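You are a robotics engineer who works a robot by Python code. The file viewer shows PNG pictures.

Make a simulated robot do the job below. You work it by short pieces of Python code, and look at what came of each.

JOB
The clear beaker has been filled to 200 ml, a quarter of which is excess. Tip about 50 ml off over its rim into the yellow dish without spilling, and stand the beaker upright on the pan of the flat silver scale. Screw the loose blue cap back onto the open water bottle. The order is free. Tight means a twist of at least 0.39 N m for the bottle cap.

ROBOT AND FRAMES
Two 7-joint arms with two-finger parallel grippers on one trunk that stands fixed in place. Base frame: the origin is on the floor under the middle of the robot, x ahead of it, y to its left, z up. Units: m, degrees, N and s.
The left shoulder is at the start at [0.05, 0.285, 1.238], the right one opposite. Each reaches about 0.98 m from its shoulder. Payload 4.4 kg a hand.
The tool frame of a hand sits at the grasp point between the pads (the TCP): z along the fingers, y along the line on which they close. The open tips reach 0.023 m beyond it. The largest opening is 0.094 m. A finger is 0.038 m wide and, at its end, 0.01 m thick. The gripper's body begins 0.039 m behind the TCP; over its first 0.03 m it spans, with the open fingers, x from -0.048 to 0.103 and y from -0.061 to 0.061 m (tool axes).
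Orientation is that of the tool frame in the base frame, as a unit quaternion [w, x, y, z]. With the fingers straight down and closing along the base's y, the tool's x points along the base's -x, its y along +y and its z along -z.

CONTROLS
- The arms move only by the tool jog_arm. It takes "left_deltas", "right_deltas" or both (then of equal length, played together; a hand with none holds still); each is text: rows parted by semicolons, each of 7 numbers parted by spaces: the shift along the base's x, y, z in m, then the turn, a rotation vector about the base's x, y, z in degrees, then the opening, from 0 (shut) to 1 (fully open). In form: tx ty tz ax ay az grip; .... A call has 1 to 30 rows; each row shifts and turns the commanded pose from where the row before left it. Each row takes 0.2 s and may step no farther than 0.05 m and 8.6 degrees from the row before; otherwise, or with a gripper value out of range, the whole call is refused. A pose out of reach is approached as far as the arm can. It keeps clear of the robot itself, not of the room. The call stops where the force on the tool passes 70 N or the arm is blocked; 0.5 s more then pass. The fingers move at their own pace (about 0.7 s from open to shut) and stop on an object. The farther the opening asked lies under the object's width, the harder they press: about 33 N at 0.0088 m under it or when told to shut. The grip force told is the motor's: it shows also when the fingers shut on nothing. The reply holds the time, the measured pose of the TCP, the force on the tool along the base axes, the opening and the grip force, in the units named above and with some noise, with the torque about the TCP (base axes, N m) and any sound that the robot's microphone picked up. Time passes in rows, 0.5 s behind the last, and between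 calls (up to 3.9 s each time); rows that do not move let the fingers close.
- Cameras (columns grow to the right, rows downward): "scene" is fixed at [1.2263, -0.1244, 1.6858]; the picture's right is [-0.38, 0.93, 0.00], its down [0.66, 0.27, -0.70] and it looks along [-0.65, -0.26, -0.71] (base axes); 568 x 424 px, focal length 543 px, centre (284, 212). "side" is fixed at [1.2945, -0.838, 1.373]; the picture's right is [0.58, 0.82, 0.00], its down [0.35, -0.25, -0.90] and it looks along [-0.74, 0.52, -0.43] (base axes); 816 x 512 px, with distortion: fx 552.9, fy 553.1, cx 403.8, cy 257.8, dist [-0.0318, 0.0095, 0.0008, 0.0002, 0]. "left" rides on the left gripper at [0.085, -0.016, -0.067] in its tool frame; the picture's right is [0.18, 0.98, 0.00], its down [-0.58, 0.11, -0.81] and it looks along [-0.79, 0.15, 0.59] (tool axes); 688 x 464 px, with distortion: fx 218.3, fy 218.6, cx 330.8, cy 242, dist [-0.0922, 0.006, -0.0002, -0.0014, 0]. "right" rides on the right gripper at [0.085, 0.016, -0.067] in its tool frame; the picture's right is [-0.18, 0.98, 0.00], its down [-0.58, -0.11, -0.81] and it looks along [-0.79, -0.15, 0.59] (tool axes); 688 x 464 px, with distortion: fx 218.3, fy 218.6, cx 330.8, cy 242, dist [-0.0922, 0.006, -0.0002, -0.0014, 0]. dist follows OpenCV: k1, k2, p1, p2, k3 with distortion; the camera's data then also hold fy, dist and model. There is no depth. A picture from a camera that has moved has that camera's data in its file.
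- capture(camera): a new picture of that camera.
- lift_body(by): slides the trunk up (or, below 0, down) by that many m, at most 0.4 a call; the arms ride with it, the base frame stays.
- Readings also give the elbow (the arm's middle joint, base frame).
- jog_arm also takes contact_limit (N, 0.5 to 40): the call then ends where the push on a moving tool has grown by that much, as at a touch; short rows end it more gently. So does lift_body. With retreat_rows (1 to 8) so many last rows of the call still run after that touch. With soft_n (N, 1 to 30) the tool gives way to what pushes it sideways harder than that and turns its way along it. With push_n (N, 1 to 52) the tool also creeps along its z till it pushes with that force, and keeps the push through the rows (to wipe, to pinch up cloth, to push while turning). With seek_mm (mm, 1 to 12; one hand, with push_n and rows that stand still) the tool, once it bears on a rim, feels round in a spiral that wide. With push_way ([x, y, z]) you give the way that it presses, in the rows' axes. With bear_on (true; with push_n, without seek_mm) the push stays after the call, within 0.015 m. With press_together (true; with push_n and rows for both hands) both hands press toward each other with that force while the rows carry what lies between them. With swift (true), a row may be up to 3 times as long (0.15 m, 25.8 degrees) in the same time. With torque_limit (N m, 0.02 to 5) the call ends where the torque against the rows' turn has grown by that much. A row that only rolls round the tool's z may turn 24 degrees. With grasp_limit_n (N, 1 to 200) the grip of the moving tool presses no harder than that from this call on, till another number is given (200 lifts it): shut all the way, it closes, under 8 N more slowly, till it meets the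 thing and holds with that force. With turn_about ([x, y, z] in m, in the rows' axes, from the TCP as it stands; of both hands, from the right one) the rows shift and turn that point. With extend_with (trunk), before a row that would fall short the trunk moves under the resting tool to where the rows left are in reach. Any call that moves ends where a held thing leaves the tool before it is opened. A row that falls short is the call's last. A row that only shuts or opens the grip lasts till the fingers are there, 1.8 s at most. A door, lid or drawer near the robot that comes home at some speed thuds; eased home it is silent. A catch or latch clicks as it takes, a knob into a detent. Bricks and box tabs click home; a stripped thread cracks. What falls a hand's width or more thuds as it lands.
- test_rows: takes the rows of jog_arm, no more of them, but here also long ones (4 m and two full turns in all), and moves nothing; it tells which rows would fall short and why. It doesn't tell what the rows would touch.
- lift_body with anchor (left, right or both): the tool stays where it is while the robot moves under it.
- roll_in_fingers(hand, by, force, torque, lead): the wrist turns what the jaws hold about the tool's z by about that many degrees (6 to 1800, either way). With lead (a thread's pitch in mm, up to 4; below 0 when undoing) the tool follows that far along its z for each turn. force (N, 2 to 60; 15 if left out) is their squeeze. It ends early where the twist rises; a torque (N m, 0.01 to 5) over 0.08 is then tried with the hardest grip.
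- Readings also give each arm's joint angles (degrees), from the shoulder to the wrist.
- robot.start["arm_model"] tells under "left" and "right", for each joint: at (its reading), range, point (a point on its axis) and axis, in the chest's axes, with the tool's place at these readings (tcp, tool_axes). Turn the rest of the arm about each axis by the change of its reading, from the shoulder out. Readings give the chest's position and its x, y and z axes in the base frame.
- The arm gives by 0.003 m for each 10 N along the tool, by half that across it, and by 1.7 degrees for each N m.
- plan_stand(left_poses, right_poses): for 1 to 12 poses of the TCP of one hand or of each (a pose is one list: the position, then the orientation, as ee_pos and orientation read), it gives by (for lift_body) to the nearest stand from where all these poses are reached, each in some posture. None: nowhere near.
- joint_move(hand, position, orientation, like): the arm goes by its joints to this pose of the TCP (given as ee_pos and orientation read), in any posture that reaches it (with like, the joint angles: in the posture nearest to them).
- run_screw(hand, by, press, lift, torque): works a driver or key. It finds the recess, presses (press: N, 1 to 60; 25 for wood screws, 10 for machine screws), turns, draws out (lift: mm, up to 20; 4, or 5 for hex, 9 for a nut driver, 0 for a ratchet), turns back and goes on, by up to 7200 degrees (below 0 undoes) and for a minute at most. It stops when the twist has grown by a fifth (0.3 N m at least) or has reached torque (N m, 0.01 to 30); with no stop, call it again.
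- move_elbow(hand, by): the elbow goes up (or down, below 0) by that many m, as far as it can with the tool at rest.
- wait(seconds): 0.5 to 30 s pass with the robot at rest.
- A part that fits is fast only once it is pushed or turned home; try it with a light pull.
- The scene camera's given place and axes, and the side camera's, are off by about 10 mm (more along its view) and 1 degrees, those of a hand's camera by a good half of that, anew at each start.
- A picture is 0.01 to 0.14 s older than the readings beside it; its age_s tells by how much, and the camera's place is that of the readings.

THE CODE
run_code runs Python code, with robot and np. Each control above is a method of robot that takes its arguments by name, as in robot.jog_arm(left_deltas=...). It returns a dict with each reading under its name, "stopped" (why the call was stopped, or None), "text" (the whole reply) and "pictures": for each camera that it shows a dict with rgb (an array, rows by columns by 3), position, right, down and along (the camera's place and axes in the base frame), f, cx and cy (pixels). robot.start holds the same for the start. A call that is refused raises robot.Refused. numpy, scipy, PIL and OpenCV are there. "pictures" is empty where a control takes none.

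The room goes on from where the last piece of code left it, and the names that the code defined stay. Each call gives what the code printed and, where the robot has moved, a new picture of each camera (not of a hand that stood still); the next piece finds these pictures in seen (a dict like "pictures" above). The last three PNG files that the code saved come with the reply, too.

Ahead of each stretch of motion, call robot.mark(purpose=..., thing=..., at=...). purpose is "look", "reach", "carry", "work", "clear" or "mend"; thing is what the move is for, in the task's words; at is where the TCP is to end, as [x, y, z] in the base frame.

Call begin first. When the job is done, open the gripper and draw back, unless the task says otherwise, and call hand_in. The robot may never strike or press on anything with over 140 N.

Request:
begin()

```text
The code runs in /workdir/runs/start0.
t: 0.0
left_ee_pos: [0.5071, -0.0642, 1.2409]
left_orientation: [0.0, -0.001, 1.0, 0.0]
left_contact_force: [-0.5, 0.3, 0.1]
left_wrist_torque: [0.02, -0.02, 0.01]
left_opening: 0.094
left_finger_force: 0.0
left_joint angles: [88.3, 4.0, -64.7, 91.9, 89.0, -115.2, 87.4]
left_elbow: [0.4687, 0.293, 1.2327]
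right_ee_pos: [0.4391, -0.5189, 1.2108]
right_orientation: [0.0, -0.001, 1.0, 0.001]
right_contact_force: [-0.4, -0.3, 0.3]
right_wrist_torque: [-0.01, 0.02, -0.01]
right_opening: 0.0942
right_finger_force: 0.1
right_joint angles: [-1.8, 108.4, 9.6, 115.1, 109.9, -88.9, 26.7]
right_elbow: [0.0752, -0.6817, 1.3747]
trunk travel left (down, up): [-0.317, 0.246]
chest position: [-0.0006, 0.0009, 1.2378]
chest axes: [[1.0, 0.0004, 0.0], [-0.0004, 1.0, 0.0], [0.0, 0.0, 1.0]]
at 0 s; pictures: scene, right, left, side
```

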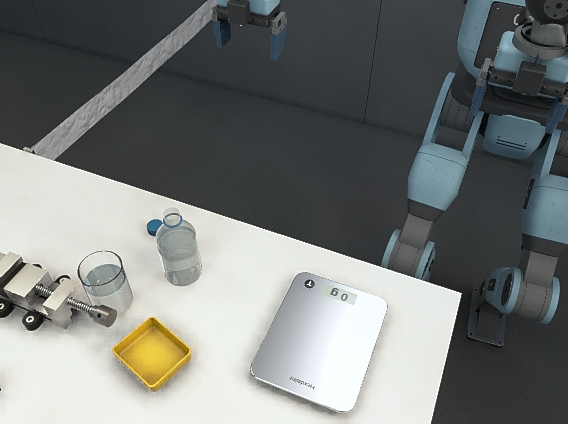

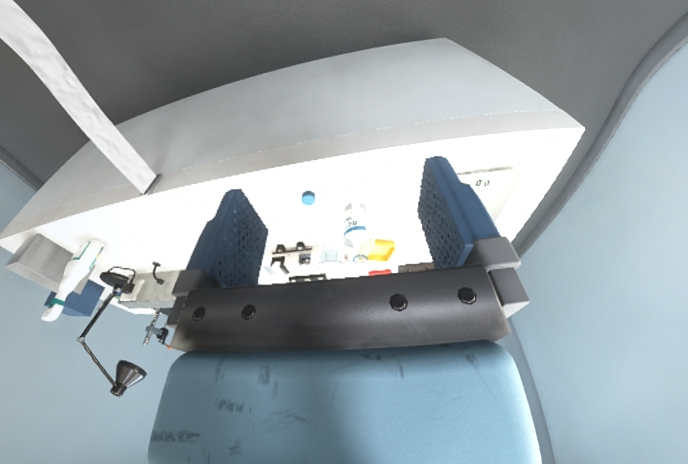

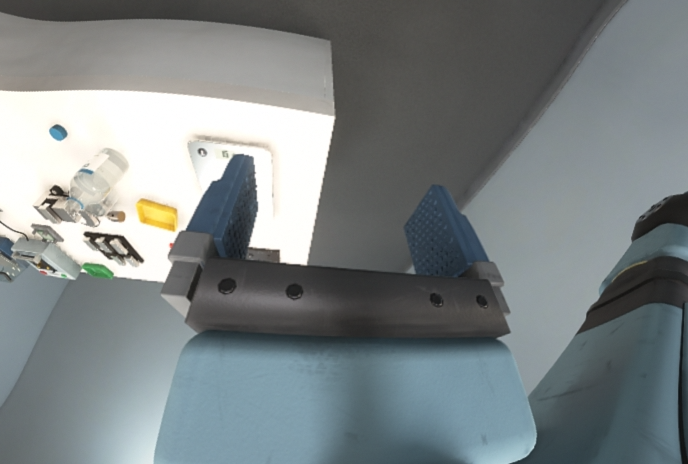

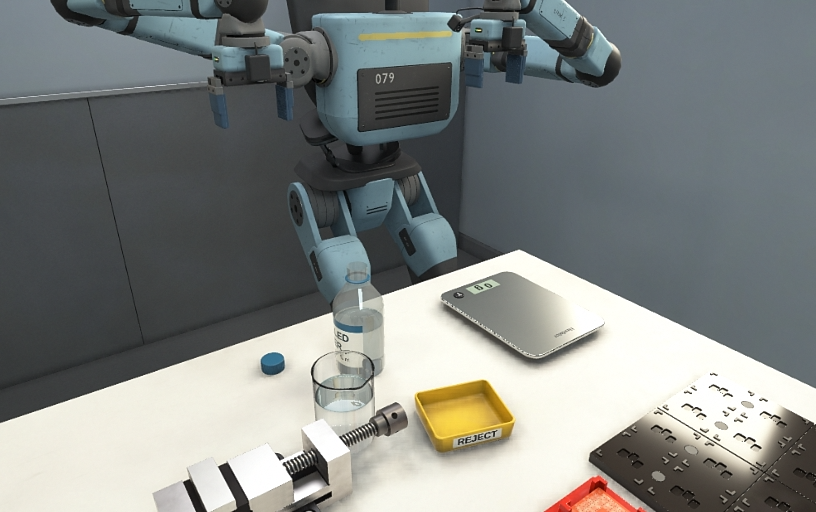

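```python
import numpy as np, cv2
from PIL import Image
S=robot.start
print(S.keys())
for k,p in S['pictures'].items():
    print(k,{a:(b if a!='rgb' else b.shape) for a,b in p.items()})
print(S['arm_model'])
def crop(p,box,sc,name):
    im=Image.fromarray(np.asarray(p['rgb']).astype(np.uint8)).crop(box)
    im=im.resize((im.width*sc,im.height*sc),Image.BICUBIC); im.save(name)
crop(S['pictures']['scene'],(0,180,230,410),5,'a.png')
crop(S['pictures']['side'],(230,240,530,500),4,'b.png')
```

```text
dict_keys(['stopped', 'text', 't', 'left_ee_pos', 'left_orientation', 'left_contact_force', 'left_wrist_torque', 'left_opening', 'left_finger_force', 'left_joint angles', 'left_elbow', 'right_ee_pos', 'right_orientation', 'right_contact_force', 'right_wrist_torque', 'right_opening', 'right_finger_force', 'right_joint angles', 'right_elbow', 'trunk travel left (down, up)', 'chest position', 'chest axes', 'pictures', 'arm_model'])
scene {'position': array([ 1.2263, -0.1244,  1.6858]), 'right': array([-0.3773,  0.9261,  0.    ]), 'down': array([ 0.6609,  0.2693, -0.7005]), 'along': array([-0.6488, -0.2643, -0.7136]), 'f': 543.0, 'cx': 284.0, 'cy': 212.0, 'age_s': 0.083, 'rgb': (424, 568, 3)}
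right {'position': array([ 0.3567, -0.5028,  1.2762]), 'right': array([ 1.845e-01,  9.829e-01, -7.000e-04]), 'down': array([ 0.5818, -0.1087,  0.806 ]), 'along': array([ 0.7921, -0.1492, -0.5919]), 'f': 218.3, 'cx': 330.8, 'cy': 242.0, 'fy': 218.6, 'dist': array([-0.0922,  0.006 , -0.0002, -0.0014,  0.    ]), 'model': 'radial', 'age_s': 0.027, 'rgb': (464, 688, 3)}
left {'position': array([ 0.423 , -0.0794,  1.308 ]), 'right': array([-1.836e-01,  9.830e-01,  3.000e-04]), 'down': array([0.5806, 0.1083, 0.807 ]), 'along': array([ 0.7932,  0.1483, -0.5906]), 'f': 218.3, 'cx': 330.8, 'cy': 242.0, 'fy': 218.6, 'dist': array([-0.0922,  0.006 , -0.0002, -0.0014,  0.    ]), 'model': 'radial', 'age_s': 0.023, 'rgb': (464, 688, 3)}
side {'position': array([ 1.2945, -0.838 ,  1.373 ]), 'right': array([0.5752, 0.818 , 0.    ]), 'down': array([ 0.3545, -0.2493, -0.9012]), 'along': array([-0.7372,  0.5184, -0.4334]), 'f': 552.9, 'cx': 403.8, 'cy': 257.8, 'fy': 553.1, 'dist': array([-0.0318,  0.0095,  0.0008,  0.0002,  0.    ]), 'model': 'radial', 'age_s': 0.075, 'rgb': (512, 816, 3)}
{'left': {'at': [88.25, 3.96, -64.75, 91.93, 88.98, -115.17, 87.37], 'range': [[-66.0, 170.0], [-23.0, 147.0], [-147.0, 147.0], [2.0, 144.0], [-164.0, 164.0], [-115.0, 115.0], [-172.0, 172.0]], 'point': [[0.05, 0.2094, 0.0], [0.05, 0.285, 0.0], [0.1756, 0.2937, -0.0038], [0.4703, 0.296, -0.0043], [0.4957, 0.181, 0.0498], [0.507, -0.0649, 0.1655], [0.507, -0.0649, 0.1105]], 'axis': [[0.0, -1.0, 0.0], [0.0305, 0.0, 0.9995], [-0.9971, -0.0691, 0.0305], [0.0019, -0.4256, -0.9049], [-0.0419, 0.9041, -0.4253], [-0.9989, -0.0463, 0.0], [0.0, 0.0, 1.0]], 'slides': [False, False, False, False, False, False, False], 'tcp': [0.507, -0.0649, 0.0035], 'tool_axes': [[-1.0, -0.0005, 0.0], [-0.0005, 1.0, 0.0], [0.0, 0.0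, -1.0]]}, 'right': {'at': [-1.85, 108.43, 9.65, 115.09, 109.86, -88.91, 26.74], 'range': [[-66.0, 170.0], [-23.0, 147.0], [-147.0, 147.0], [2.0, 144.0], [-164.0, 164.0], [-115.0, 115.0], [-172.0, 172.0]], 'point': [[0.05, -0.2094, 0.0], [0.05, -0.285, 0.0], [0.0513, -0.4045, 0.0398], [0.0741, -0.6824, 0.1353], [0.1969, -0.6415, 0.1397], [0.4398, -0.519, 0.1345], [0.4398, -0.5191, 0.0795]], 'axis': [[0.0, -1.0, 0.0], [-0.9995, 0.0, 0.0322], [0.0102, -0.9487, 0.316], [-0.1374, 0.3117, 0.9402], [0.8927, 0.4502, -0.0189], [0.4503, -0.8929, 0.0005], [0.0003, -0.0004, -1.0]], 'slides': [False, False, False, False, False, False, False], 'tcp': [0.4398, -0.5191, -0.0275], 'tool_axes': [[-1.0, -0.0004, -0.0003], [-0.0004, 1.0, -0.0004], [0.0003, -0.0004, -1.0]]}}
at 0 s; pictures: a.png, b.png
```

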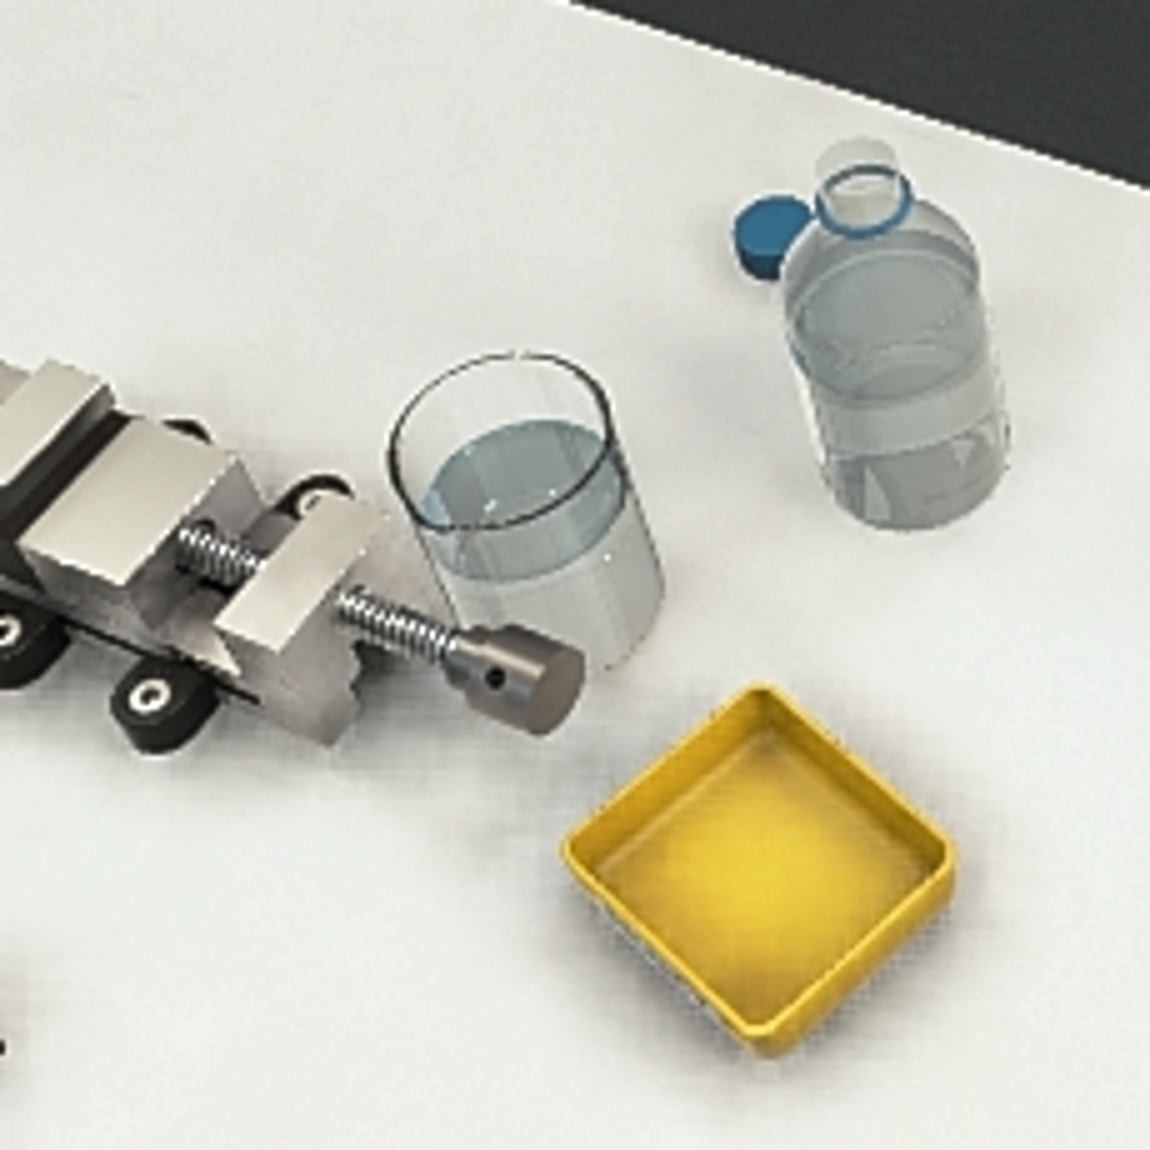

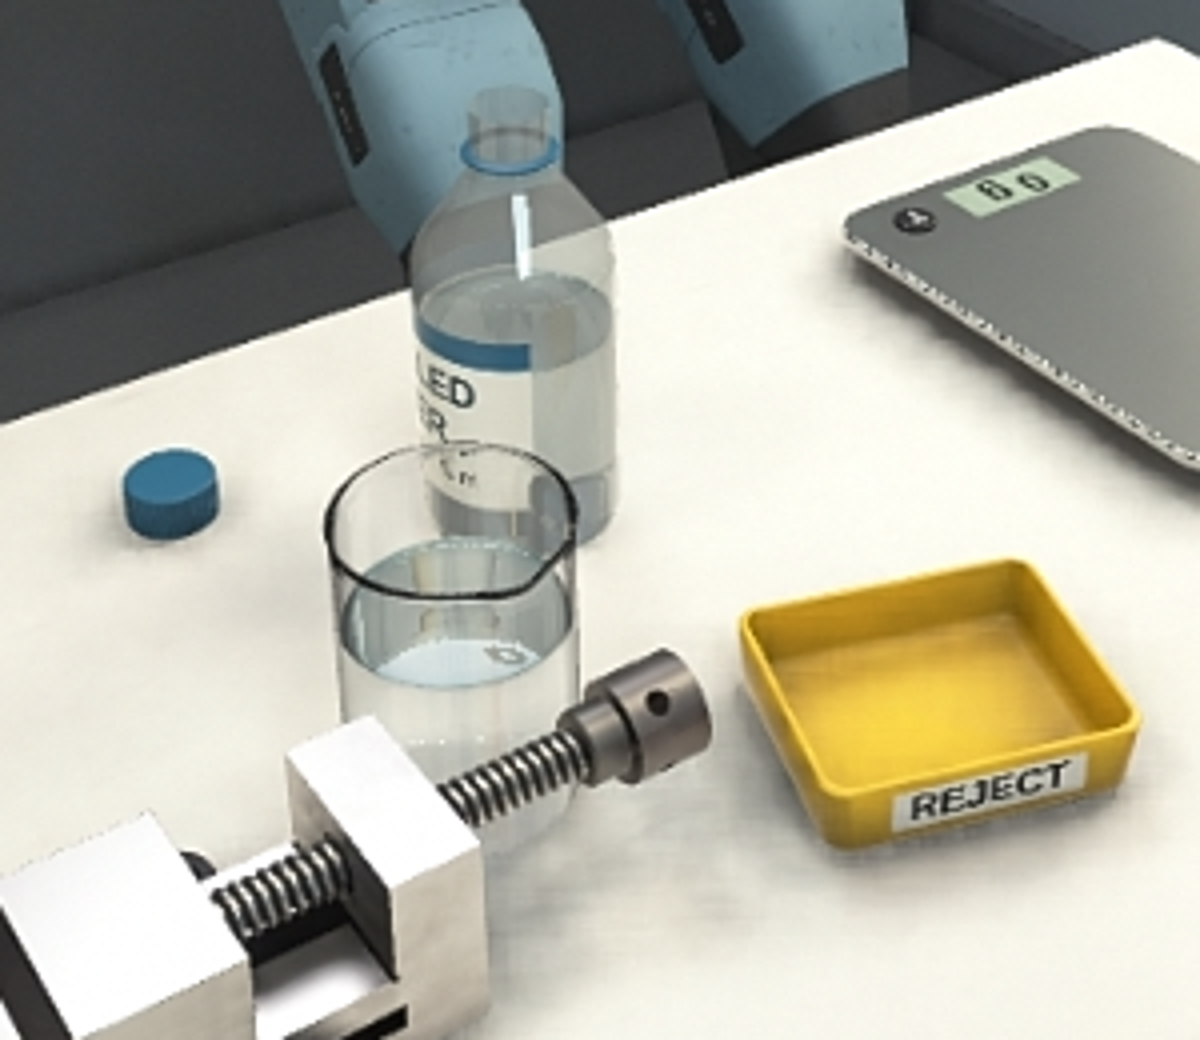

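```python
from scipy.spatial.transform import Rotation as Rot
from scipy.optimize import least_squares
def cap(name,n=4):
    ps=[robot.capture(camera=name)['pictures'][name] for _ in range(n)]
    p=dict(ps[-1]); p['rgb']=np.mean([np.asarray(q['rgb'],float) for q in ps],0).round().astype(np.uint8)
    for k in ['position','right','down','along']: p[k]=np.mean([q[k] for q in ps],0)
    return p
P0={k:cap(k,6) for k in ['scene','side','left','right']}
def KD(p):
    K=np.array([[p['f'],0,p['cx']],[0,p.get('fy',p['f']),p['cy']],[0,0,1.]])
    return K,np.array(p.get('dist',np.zeros(5)),float)
def RR(p):
    M=np.array([p['right'],p['down'],p['along']],float).T
    u,s,v=np.linalg.svd(M); return u@v
def ray(p,uv):
    K,D=KD(p)
    x=cv2.undistortPointsIter(np.array([[uv]],float),K,D,None,None,(3,100,1e-9))[0,0]
    d=RR(p)@np.array([x[0],x[1],1]); return np.array(p['position'],float),d/np.linalg.norm(d)
def proj(p,X):
    X=np.atleast_2d(X).astype(float);K,D=KD(p)
    c=(X-p['position'])@RR(p)
    return cv2.projectPoints(c,np.zeros(3),np.zeros(3),K,D)[0][:,0,:]
def tri(obs):
    A=np.zeros((3,3));b=np.zeros(3)
    for p,uv in obs:
        o,d=ray(p,uv);M=np.eye(3)-np.outer(d,d);A+=M;b+=M@o
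    X=np.linalg.solve(A,b)
    return X,[ (proj(p,X)[0]-uv).round(1) for p,uv in obs]
def onz(p,uv,z):
    o,d=ray(p,uv);return o+d*(z-o[2])/d[2]
def crop(p,box,sc,name,pts=None,grid=0):
    from PIL import ImageDraw
    im=Image.fromarray(np.asarray(p['rgb']).astype(np.uint8)).crop(box)
    im=im.resize((int(im.width*sc),int(im.height*sc)),Image.BICUBIC)
    d=ImageDraw.Draw(im)
    if grid:
        for u in range((box[0]//grid+1)*grid,box[2],grid):
            x=(u+.5-box[0])*sc; d.line([x,0,x,8],fill='red'); d.text((x+2,8),str(u),fill='red')
        for v in range((box[1]//grid+1)*grid,box[3],grid):
            y=(v+.5-box[1])*sc; d.line([0,y,8,y],fill='red'); d.text((10,y-4),str(v),fill='red')
    if pts is not None:
        for u,v in pts:
            x=(u+.5-box[0])*sc;y=(v+.5-box[1])*sc; d.ellipse([x-1.2,y-1.2,x+1.2,y+1.2],fill='red')
    im.save(name)
np.set_printoptions(precision=4,suppress=True)
crop(P0['right'],(250,150,530,300),4,'a.png',grid=20)
crop(P0['left'],(20,90,340,300),4,'b.png',grid=20)
crop(P0['scene'],(230,250,470,424),4,'c.png',grid=20)
```

```text
at 0 s; pictures: a.png, b.png, c.png
```

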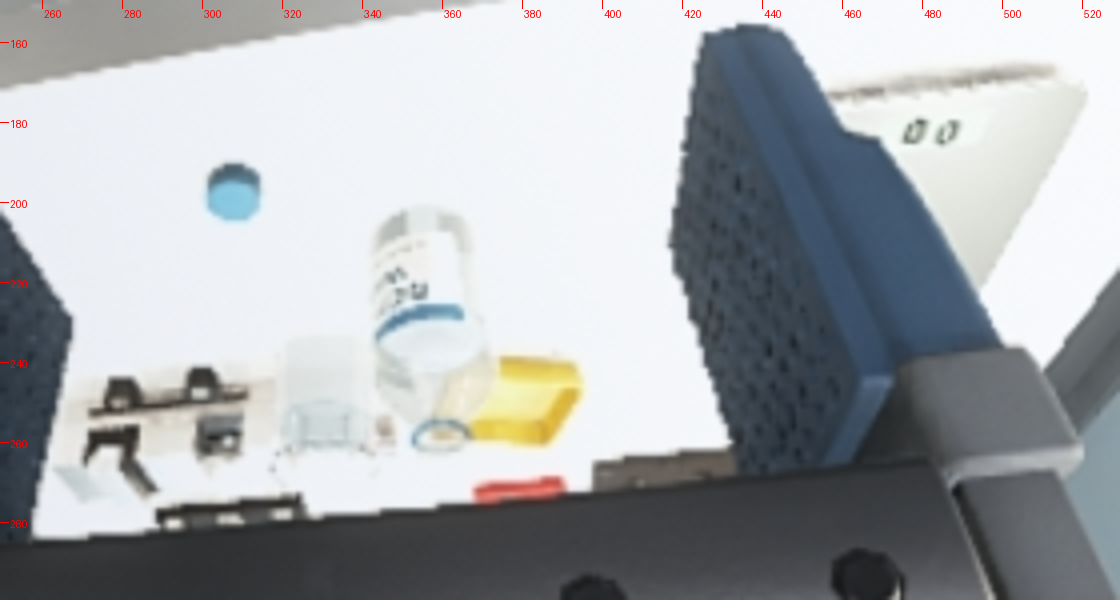

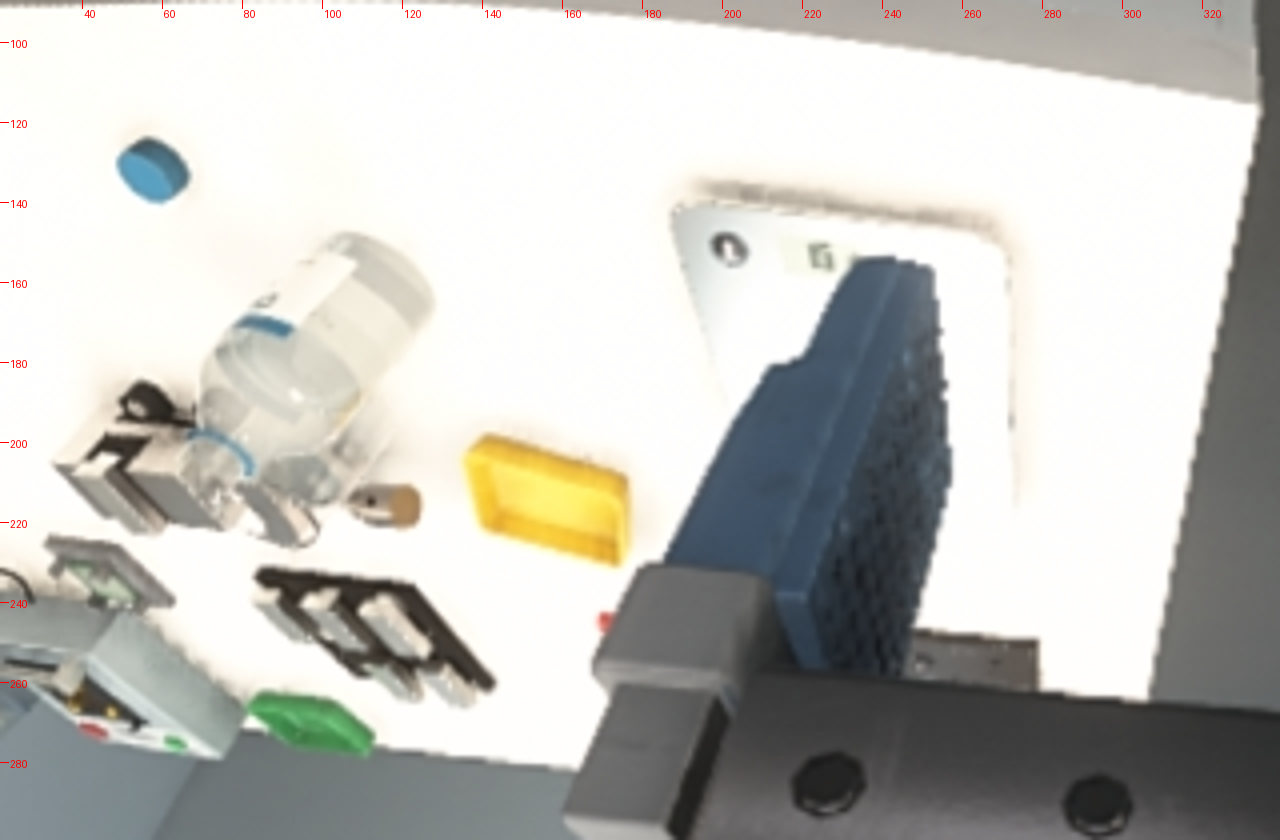

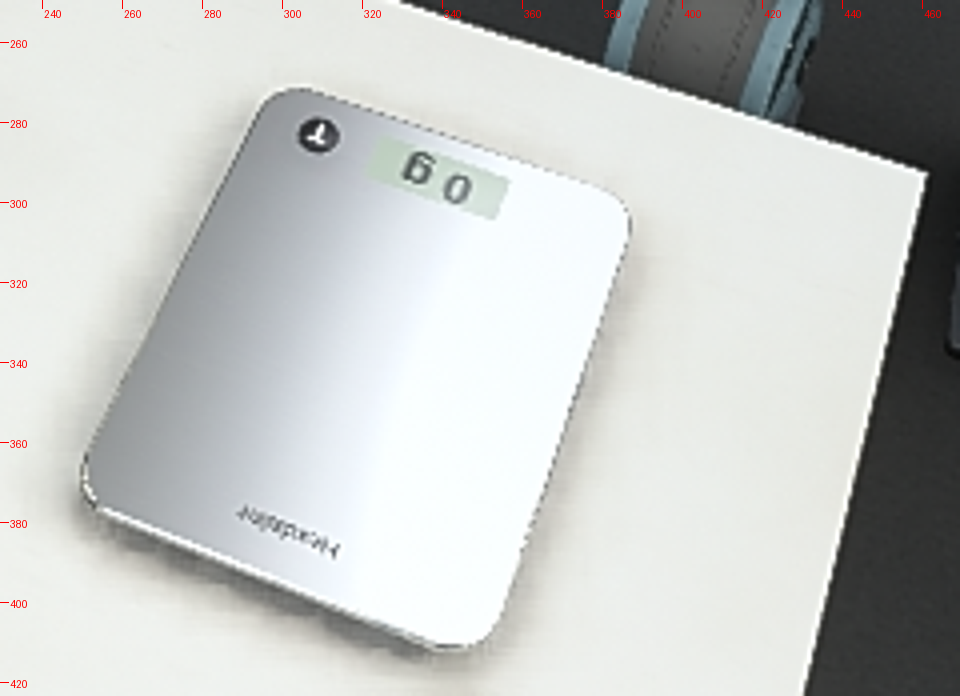

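```python
pts={
'cap':{'scene':(154.5,224.3),'side':(272.3,358.5),'right':(308,199.5),'left':(56,133.8)},
'ring':{'scene':(172.3,219.5),'side':(357.3,277.5),'right':(360,258.3),'left':(74,203.3)},
'tare':{'scene':(309,283.3),'side':(457.8,294.3),'left':(201.8,151.8)},
'corner':{'scene':(461.3,293),'side':(518.8,249),'left':(335,115.3),'right':(585,127)},
'dA':{'scene':(151.5,316.6),'side':(415.8,392.5)},
'dB':{'scene':(112.8,349.5),'side':(437.5,438.3)},
'dC':{'scene':(151.5,387),'side':(513.7,419)},
'dD':{'scene':(190,350.5),'side':(484.3,380)},
'knob':{'scene':(111,318),'left':(120.8,216)},
'rim':{'scene':(99.7,267.6),'side':(342.3,369.5)},
'water':{'scene':(104.2,279.5),'side':(343.8,392.5)},
'neck':{'scene':(170.7,212.5),'side':(357,265)},
}
for k,o in pts.items():
    print(k,*tri([(P0[c],uv) for c,uv in o.items()]))
    if len(o)>2: print('   fixed only',*tri([(P0[c],uv) for c,uv in o.items() if c in('scene','side')]))
crop(P0['scene'],(195,0,305,80),9,'a.png',grid=10)
crop(P0['side'],(195,40,315,140),8,'b.png',grid=10)
crop(P0['side'],(440,10,560,110),8,'c.png',grid=10)
```

```text
cap [ 0.6718 -0.6177  0.9193] [array([-0.1,  7.4]), array([ 4. , -5.2]), array([-2. ,  0.7]), array([-5.6, -2.7])]
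   fixed only [ 0.6602 -0.6248  0.914 ] [array([0.3, 4.1]), array([-3.7, -4.4])]
ring [ 0.7388 -0.5168  1.0433] [array([0.7, 6.3]), array([ 2.8, -4.2]), array([-1.2,  1.5]), array([-4.8, -2.9])]
   fixed only [ 0.7323 -0.5218  1.041 ] [array([0.3, 3.7]), array([-3. , -3.5])]
tare [ 0.6864 -0.296   0.922 ] [array([0.8, 4.9]), array([ 1.9, -3.2]), array([-4.7, -2.9])]
   fixed only [ 0.6804 -0.2995  0.9185] [array([0.1, 2.9]), array([-2.1, -2.2])]
corner [ 0.5853 -0.0464  0.9002] [array([1.1, 2.9]), array([ 1.2, -2.2]), array([-2.9, -3.7]), array([0.2, 0.6])]
   fixed only [ 0.5806 -0.048   0.8965] [array([0.1, 1.9]), array([-1.1, -1.1])]
dA [ 0.8495 -0.5126  0.9268] [array([-0.3,  4.3]), array([-3.8, -4.1])]
dB [ 0.9242 -0.5376  0.9242] [array([-0.7,  4.9]), array([-4.7, -4.9])]
dC [ 0.955  -0.4477  0.9269] [array([-0.7,  4.4]), array([-4.1, -3.8])]
dD [ 0.8795 -0.4247  0.9253] [array([-0.4,  4.3]), array([-3.7, -3.6])]
knob [ 0.8878 -0.5508  0.9557] [array([3. , 4.1]), array([-3.5,  0.5])]
rim [ 0.8342 -0.605   0.9932] [array([0. , 4.3]), array([-4.1, -4.6])]
water [ 0.8345 -0.6054  0.9612] [array([-0.1,  4.5]), array([-4.3, -4.8])]
neck [ 0.7329 -0.5213  1.0588] [array([0.4, 3.4]), array([-2.7, -3.3])]
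at 0 s; pictures: a.png, b.png, c.png
```

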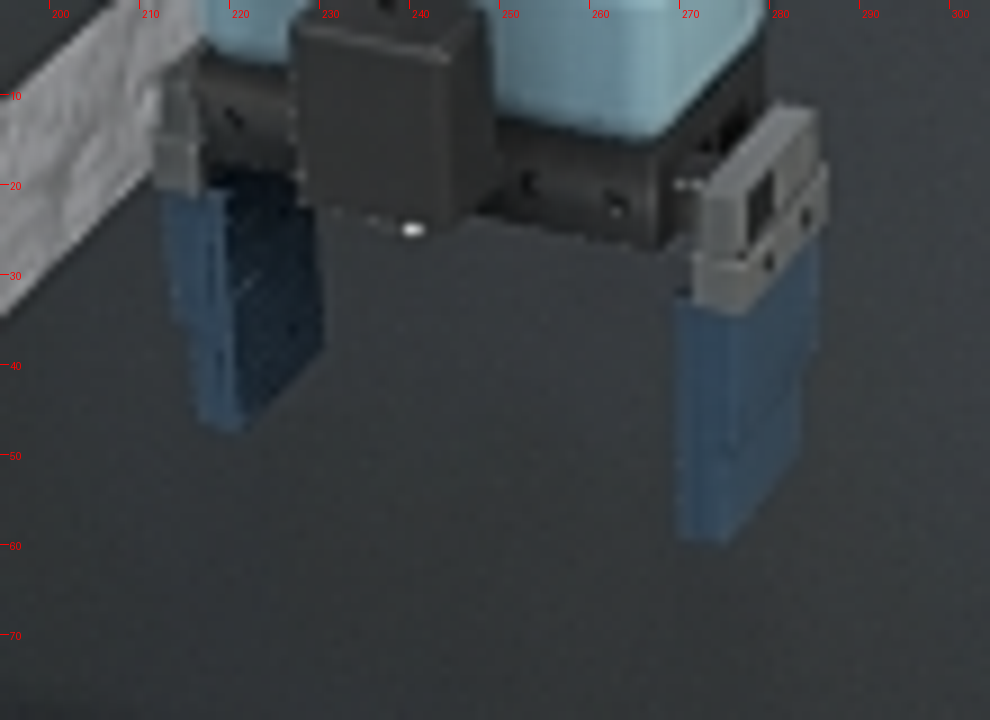

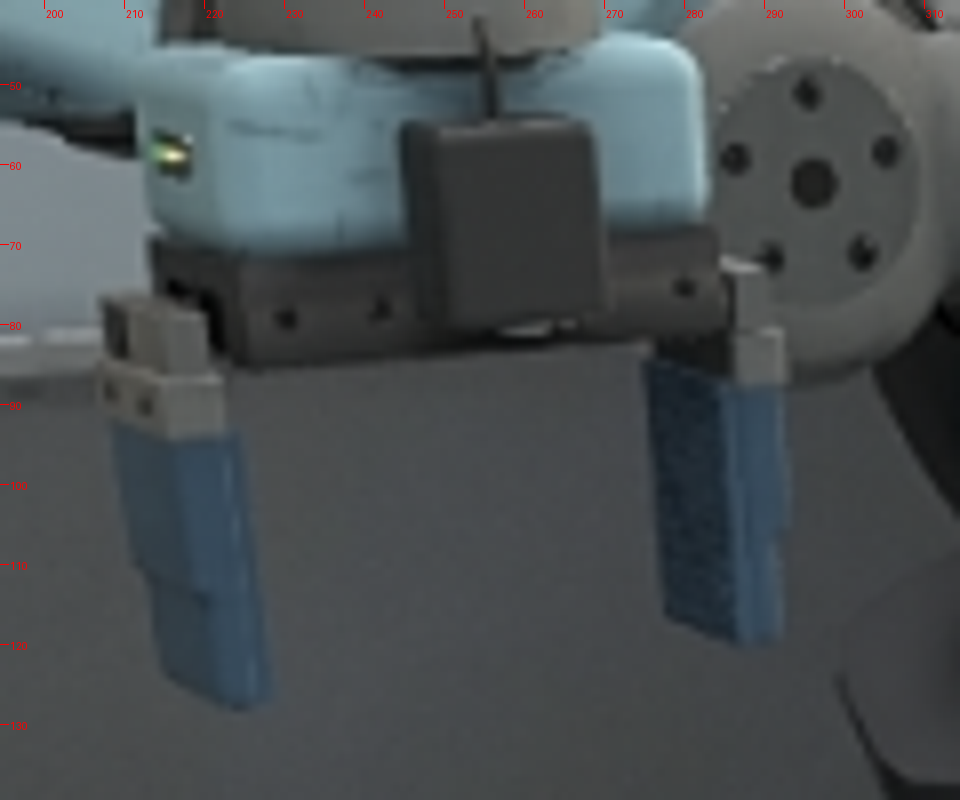

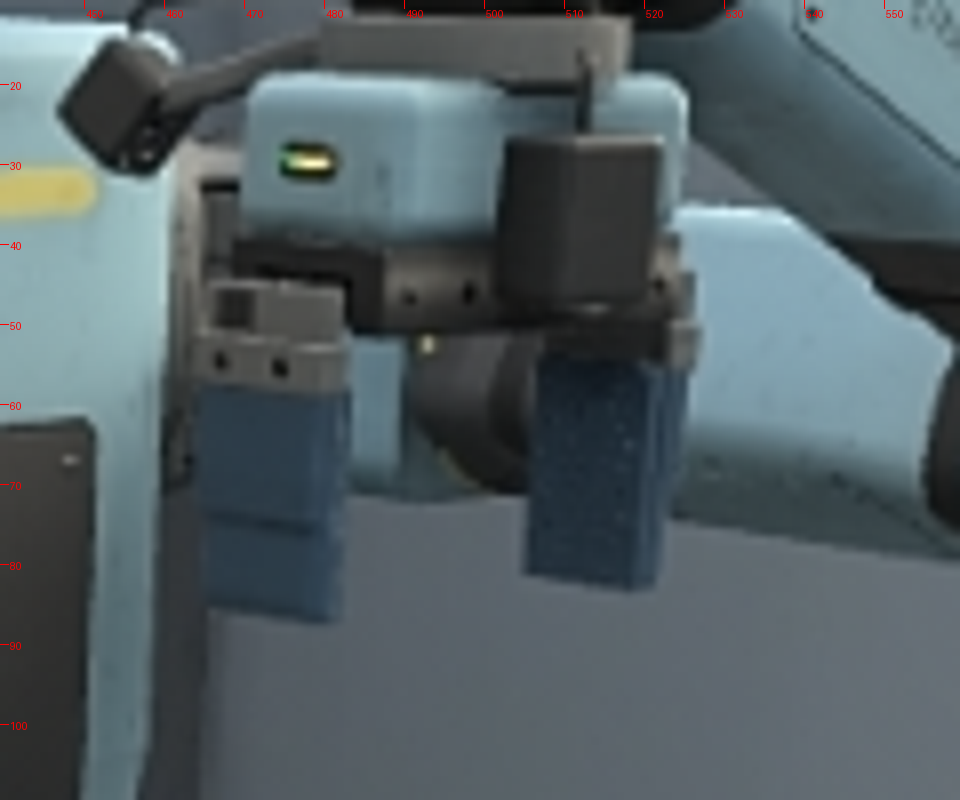

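```python
crop(P0['scene'],(458,50,568,150),8,'a.png',grid=10)
crop(P0['right'],(170,140,530,320),4,'b.png',grid=20)
crop(P0['left'],(160,140,520,320),4,'c.png',grid=20)
def toolR(q): return Rot.from_quat([q[1],q[2],q[3],q[0]]).as_matrix()
for h in['right','left']:
    R=toolR(S[h+'_orientation']);t=np.array(S[h+'_ee_pos'])
    for y in(-.057,-.047,.047,.057):
        print(h,y,[proj(P0[h],t+R@np.array([x,y,.023]))[0].round(1) for x in(.019,-.019)])
```

```text
right -0.057 [array([218.6, 192.5]), array([251.2, 235.5])]
right -0.047 [array([235.1, 189.5]), array([265. , 233.7])]
right 0.047 [array([421.8, 160.3]), array([413.4, 215.8])]
right 0.057 [array([443.5, 157.6]), array([430.4, 213.8])]
left -0.057 [array([217.7, 158.2]), array([231.1, 213.2])]
left -0.047 [array([239.1, 160.8]), array([247.9, 215.1])]
left 0.047 [array([422.6, 189.1]), array([394.2, 232.7])]
left 0.057 [array([438.9, 192.1]), array([407.8, 234.4])]
at 0 s; pictures: a.png, b.png, c.png
```

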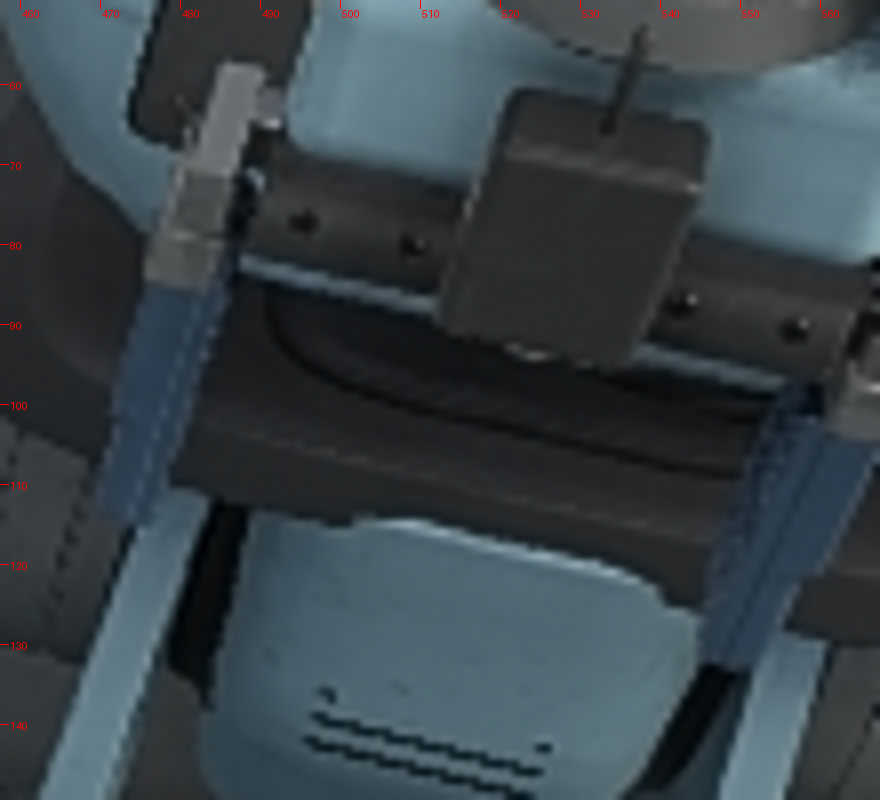

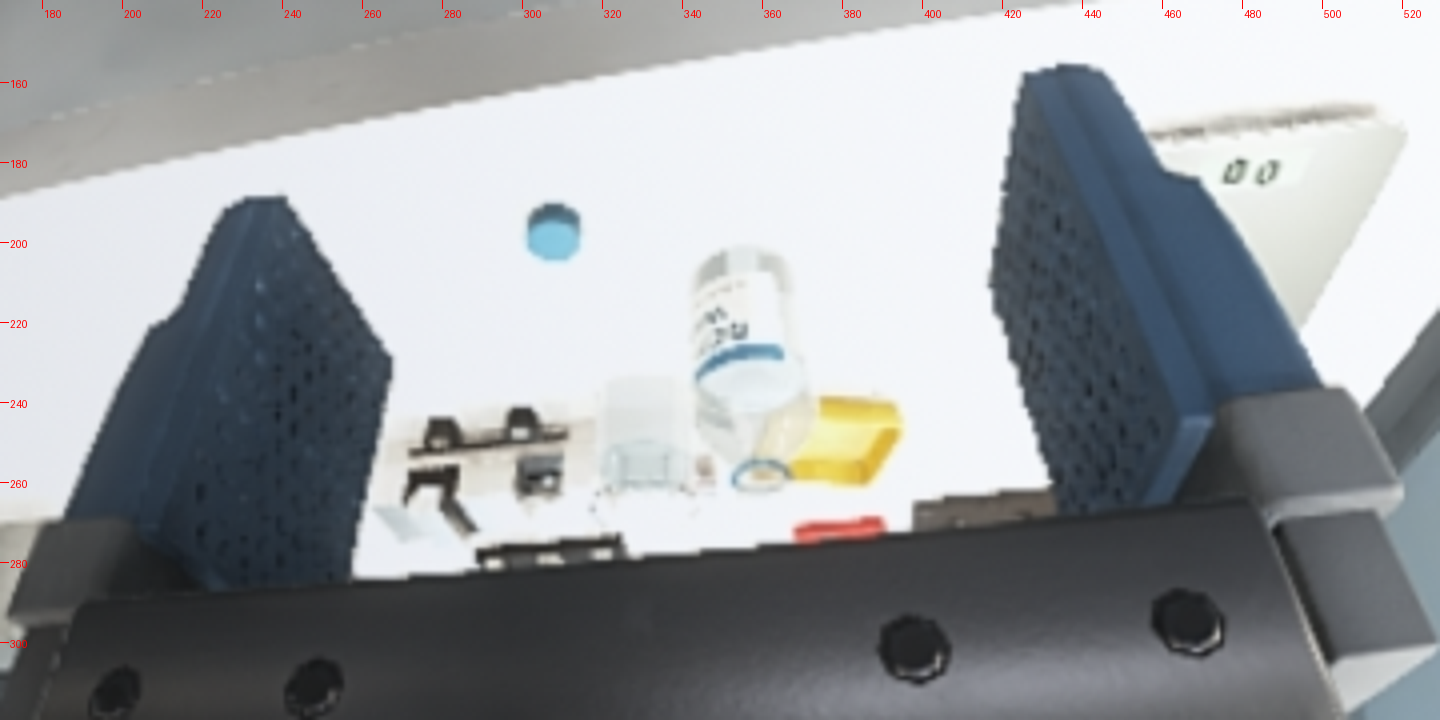

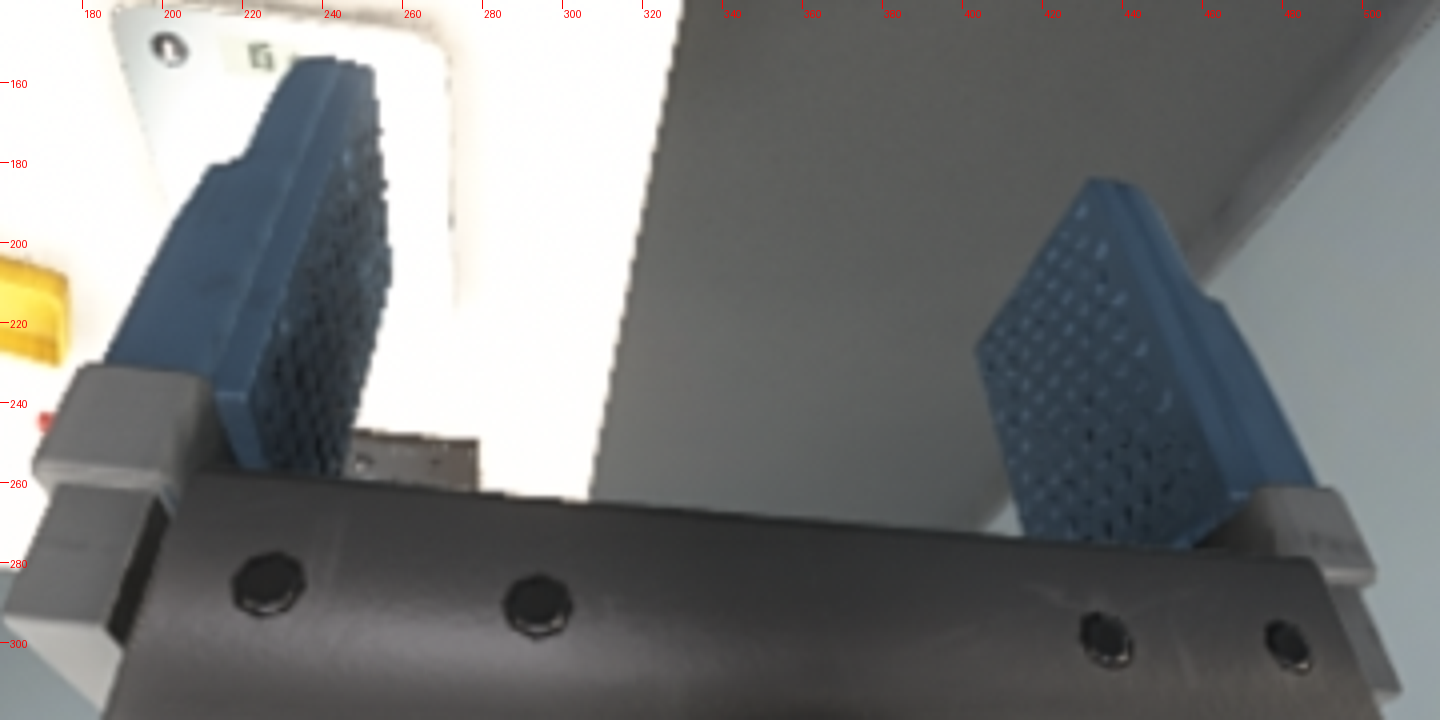

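```python
CAMS=['scene','side','left','right']
for k in CAMS: P0[k]['name']=k
def adj(p,c):
    q=dict(p);R=RR(p);R2=R@Rot.from_rotvec(c[3:]).as_matrix()
    q['position']=np.array(p['position'])+R@c[:3];q['right'],q['down'],q['along']=R2.T;return q
def pose(r,h): return np.array(r[h+'_ee_pos']),toolR(r[h+'_orientation'])
# tool-feature obs: (pic, pose, key, uv, sigma)
TO=[]
pr,pl=pose(S,'right'),pose(S,'left')
def T(pic,ps,lst,s=.7):
    for key,uv in lst: TO.append((pic,ps,key,np.array(uv,float),s))
# key: (kind,sx,sy) sx sign of tool x
T(P0['scene'],pr,[(('i',-1,-1),(221.2,47.5)),(('i',1,-1),(230.6,38.1)),(('o',-1,-1),(216.4,46.7)),(('i',-1,1),(269.8,59.3)),(('o',-1,1),(275.3,60.1)),(('o',1,1),(283.5,49.8))])
T(P0['side'],pr,[(('i',-1,-1),(228.4,127.4)),(('o',-1,-1),(223,128.4)),(('o',1,-1),(214.5,123.6)),(('i',-1,1),(286.8,120.1)),(('o',-1,1),(292.4,119.5)),(('i',1,1),(277.6,116.4))])
T(P0['side'],pl,[(('o',-1,-1),(479.3,87.5)),(('i',-1,-1),(482.3,87)),(('o',1,-1),(464.9,85.5)),(('i',-1,1),(519.1,83.4)),(('o',-1,1),(521.9,82.9)),(('i',1,1),(505,81.3))])
T(P0['scene'],pl,[(('o',-1,-1),(469.8,113.6)),(('i',-1,-1),(476,115.2)),(('i',-1,1),(544.5,131.5)),(('o',-1,1),(551.2,133.3))])
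T(P0['right'],pr,[(('i',1,-1),(241,188.8)),(('i',-1,-1),(267.5,229)),(('i',1,1),(425.5,158)),(('i',-1,1),(417,210.8))],1.2)
T(P0['left'],pl,[(('i',1,-1),(252.8,156.5)),(('i',-1,-1),(257.3,207.5)),(('i',1,1),(432,184)),(('i',-1,1),(403.3,226.5))],1.2)
T(P0['right'],pr,[(('s2',1,-1),(198.5,312.5)),(('s1',1,-1),(248,311)),(('s1',1,1),(398,301.8)),(('s2',1,1),(466.5,295))],.7)
T(P0['left'],pl,[(('s2',1,-1),(226.8,285.3)),(('s1',1,-1),(294,290.8)),(('s1',1,1),(436,299.3)),(('s2',1,1),(481.8,301))],.7)
# nominal hand camera in tool frame
HC={}
for h,ps in(('right',pr),('left',pl)):
    p=S['pictures'][h]; HC[h]=(np.array([.085,.016 if h=='right' else -.016,-.067]),ps[1].T@RR(p)); print(h,ps[1].T@(p['position']-ps[0]),HC[h][1].T)
def handcam(p,ps):
    q=dict(p);t,R=HC[p['name']];q['position']=ps[0]+ps[1]@t;q['right'],q['down'],q['along']=(ps[1]@R).T;return q
TO=[((handcam(a,b) if a['name'] in HC else a),b,c,d,e) for a,b,c,d,e in TO]
WO=[(k,P0[c],np.array(uv,float),.7) for k,o in pts.items() for c,uv in o.items()]
g0=np.array([.018,.023,.047,.056,.03,-.05,.025,.045]);gs=np.array([.001,.0005,.0003,.001,.02,.02,.02,.02])
def feat(key,g):
    k,sx,sy=key
    return {'i':[sx*g[0],sy*g[2],g[1]],'o':[sx*g[0],sy*g[3],g[1]],'s1':[g[4],sy*g[6],g[5]],'s2':[g[4],sy*g[7],g[5]]}[k]
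EXTRA=[]
def BA():
    global CAL,W,G
    names=sorted({w[0] for w in WO})
    X0=[tri([(w[1],w[2]) for w in WO if w[0]==n])[0] for n in names]
    x0=np.r_[np.zeros(24),g0,np.ravel(X0)]
    def res(x,show=False):
        cal={k:x[6*i:6*i+6] for i,k in enumerate(CAMS)};g=x[24:32];X=dict(zip(names,x[32:].reshape(-1,3)))
        r=[(g-g0)/gs]
        for k in CAMS:
            f=1 if k in('scene','side') else .55
            r.append(cal[k]/(f*np.array([.006,.006,.01,.011,.011,.011])))
        for p,ps,key,uv,s in TO:
            e=proj(adj(p,cal[p['name']]),ps[0]+ps[1]@feat(key,g))[0]-uv;r.append(e/s)
            if show and np.abs(e).max()>1.2:print(p['name'],key,e)
        for n,p,uv,s in WO:
            e=proj(adj(p,cal[p['name']]),X[n])[0]-uv;r.append(e/s)
            if show and np.abs(e).max()>1:print(p['name'],n,e)
        for f in EXTRA:r.append(np.atleast_1d(f(X,cal)))
        return np.concatenate(r)
    o=least_squares(res,x0,x_scale=.01);res(o.x,True)
    sd=np.sqrt(np.diag(np.linalg.inv(o.jac.T@o.jac)))
    CAL={k:o.x[6*i:6*i+6] for i,k in enumerate(CAMS)};G=o.x[24:32];W=dict(zip(names,o.x[32:].reshape(-1,3)))
    print('cost',o.cost,len(o.fun),G)
    for k in CAMS:print(k,CAL[k][:3],np.degrees(CAL[k][3:]))
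    for n,s in zip(names,sd[32:].reshape(-1,3)):print(n,W[n],s)
BA()
```

```text
right [ 0.0824  0.0164 -0.0654] [[-0.1865  0.9824  0.0027]
 [-0.5816 -0.1082 -0.8062]
 [-0.7918 -0.1519  0.5916]]
left [ 0.0841 -0.015  -0.0671] [[ 0.1817  0.9834 -0.0002]
 [-0.5808  0.1071 -0.807 ]
 [-0.7935  0.1467  0.5906]]
right ('i', 1, -1) [ 0.044  -1.3191]
left ('i', -1, -1) [0.8322 1.4845]
cost 20.141332176330124 170 [ 0.0181  0.0231  0.0474  0.057   0.0271 -0.0476  0.021   0.0383]
scene [-0.0013  0.0005 -0.0093] [-0.891  -0.0787 -0.7941]
side [ 0.0038 -0.0012 -0.0009] [-0.0675  0.291  -0.2803]
left [-0.0057  0.005  -0.0008] [0.3674 0.0688 0.3387]
right [-0.0014  0.0017  0.0012] [-0.3583 -0.1113  0.223 ]
cap [ 0.6798 -0.6184  0.9153] [0.0014 0.0009 0.0013]
corner [ 0.5931 -0.0437  0.8983] [0.0013 0.001  0.0014]
dA [ 0.8635 -0.5068  0.9272] [0.0016 0.0013 0.002 ]
dB [ 0.9376 -0.5312  0.9241] [0.0016 0.0014 0.0021]
dC [ 0.9672 -0.4411  0.927 ] [0.0015 0.0015 0.0022]
dD [ 0.8922 -0.4187  0.9255] [0.0016 0.0013 0.0021]
knob [ 0.8985 -0.5575  0.9428] [0.0016 0.0018 0.0026]
neck [ 0.7485 -0.5178  1.0594] [0.0016 0.0011 0.0016]
rim [ 0.8496 -0.5998  0.9938] [0.0016 0.0012 0.0019]
ring [ 0.7477 -0.5179  1.0413] [0.0012 0.0009 0.0013]
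tare [ 0.6943 -0.2948  0.9197] [0.0014 0.001  0.0014]
water [ 0.8499 -0.5997  0.9618] [0.0016 0.0012 0.0019]
at 0 s; pictures: none, as the robot has not moved
```

```python
def C(p): return adj(p,CAL[p['name']])
def circ(c,r,n=48,R=np.eye(3)):
    a=np.linspace(0,2*np.pi,n,endpoint=False);return np.array(c)+r*np.c_[np.cos(a),np.sin(a),0*a]@R.T
rs=[robot.capture(camera='right') for _ in range(6)]
for r in rs: print({k:r[k] for k in r if k in('right_ee_pos','right_orientation','right_contact_force','right_wrist_torque')},r['pictures']['right']['position'])
print(rs[0]['text'])
bx,by=0.8497,-0.5998
M=np.vstack([circ([bx,by,.994],.036),circ([bx,by,.962],.0335),circ([bx,by,.899],.035),
 circ([.7478,-.5179,1.0594],.013,24),circ([.7478,-.5179,1.0413],.016,24),circ([.7478,-.5179,.899],.032),circ([.7478,-.5179,.99],.032),circ([.6798,-.6184,.9153],.016,24),circ([.6798,-.6184,.899],.016,24)])
crop(P0['scene'],(65,195,215,330),8,'a.png',proj(C(P0['scene']),M),10)
crop(P0['side'],(250,250,410,460),6,'b.png',proj(C(P0['side']),M),10)
crop(P0['side'],(295,335,395,460),10,'c.png',None,10)
```

```text
{} [ 0.3567 -0.5028  1.2762]
{} [ 0.3567 -0.5028  1.2762]
{} [ 0.3567 -0.5028  1.2762]
{} [ 0.3567 -0.5028  1.2762]
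{} [ 0.3567 -0.5028  1.2762]
{} [ 0.3567 -0.5028  1.2762]
taken
at 0 s; pictures: a.png, b.png, c.png
```

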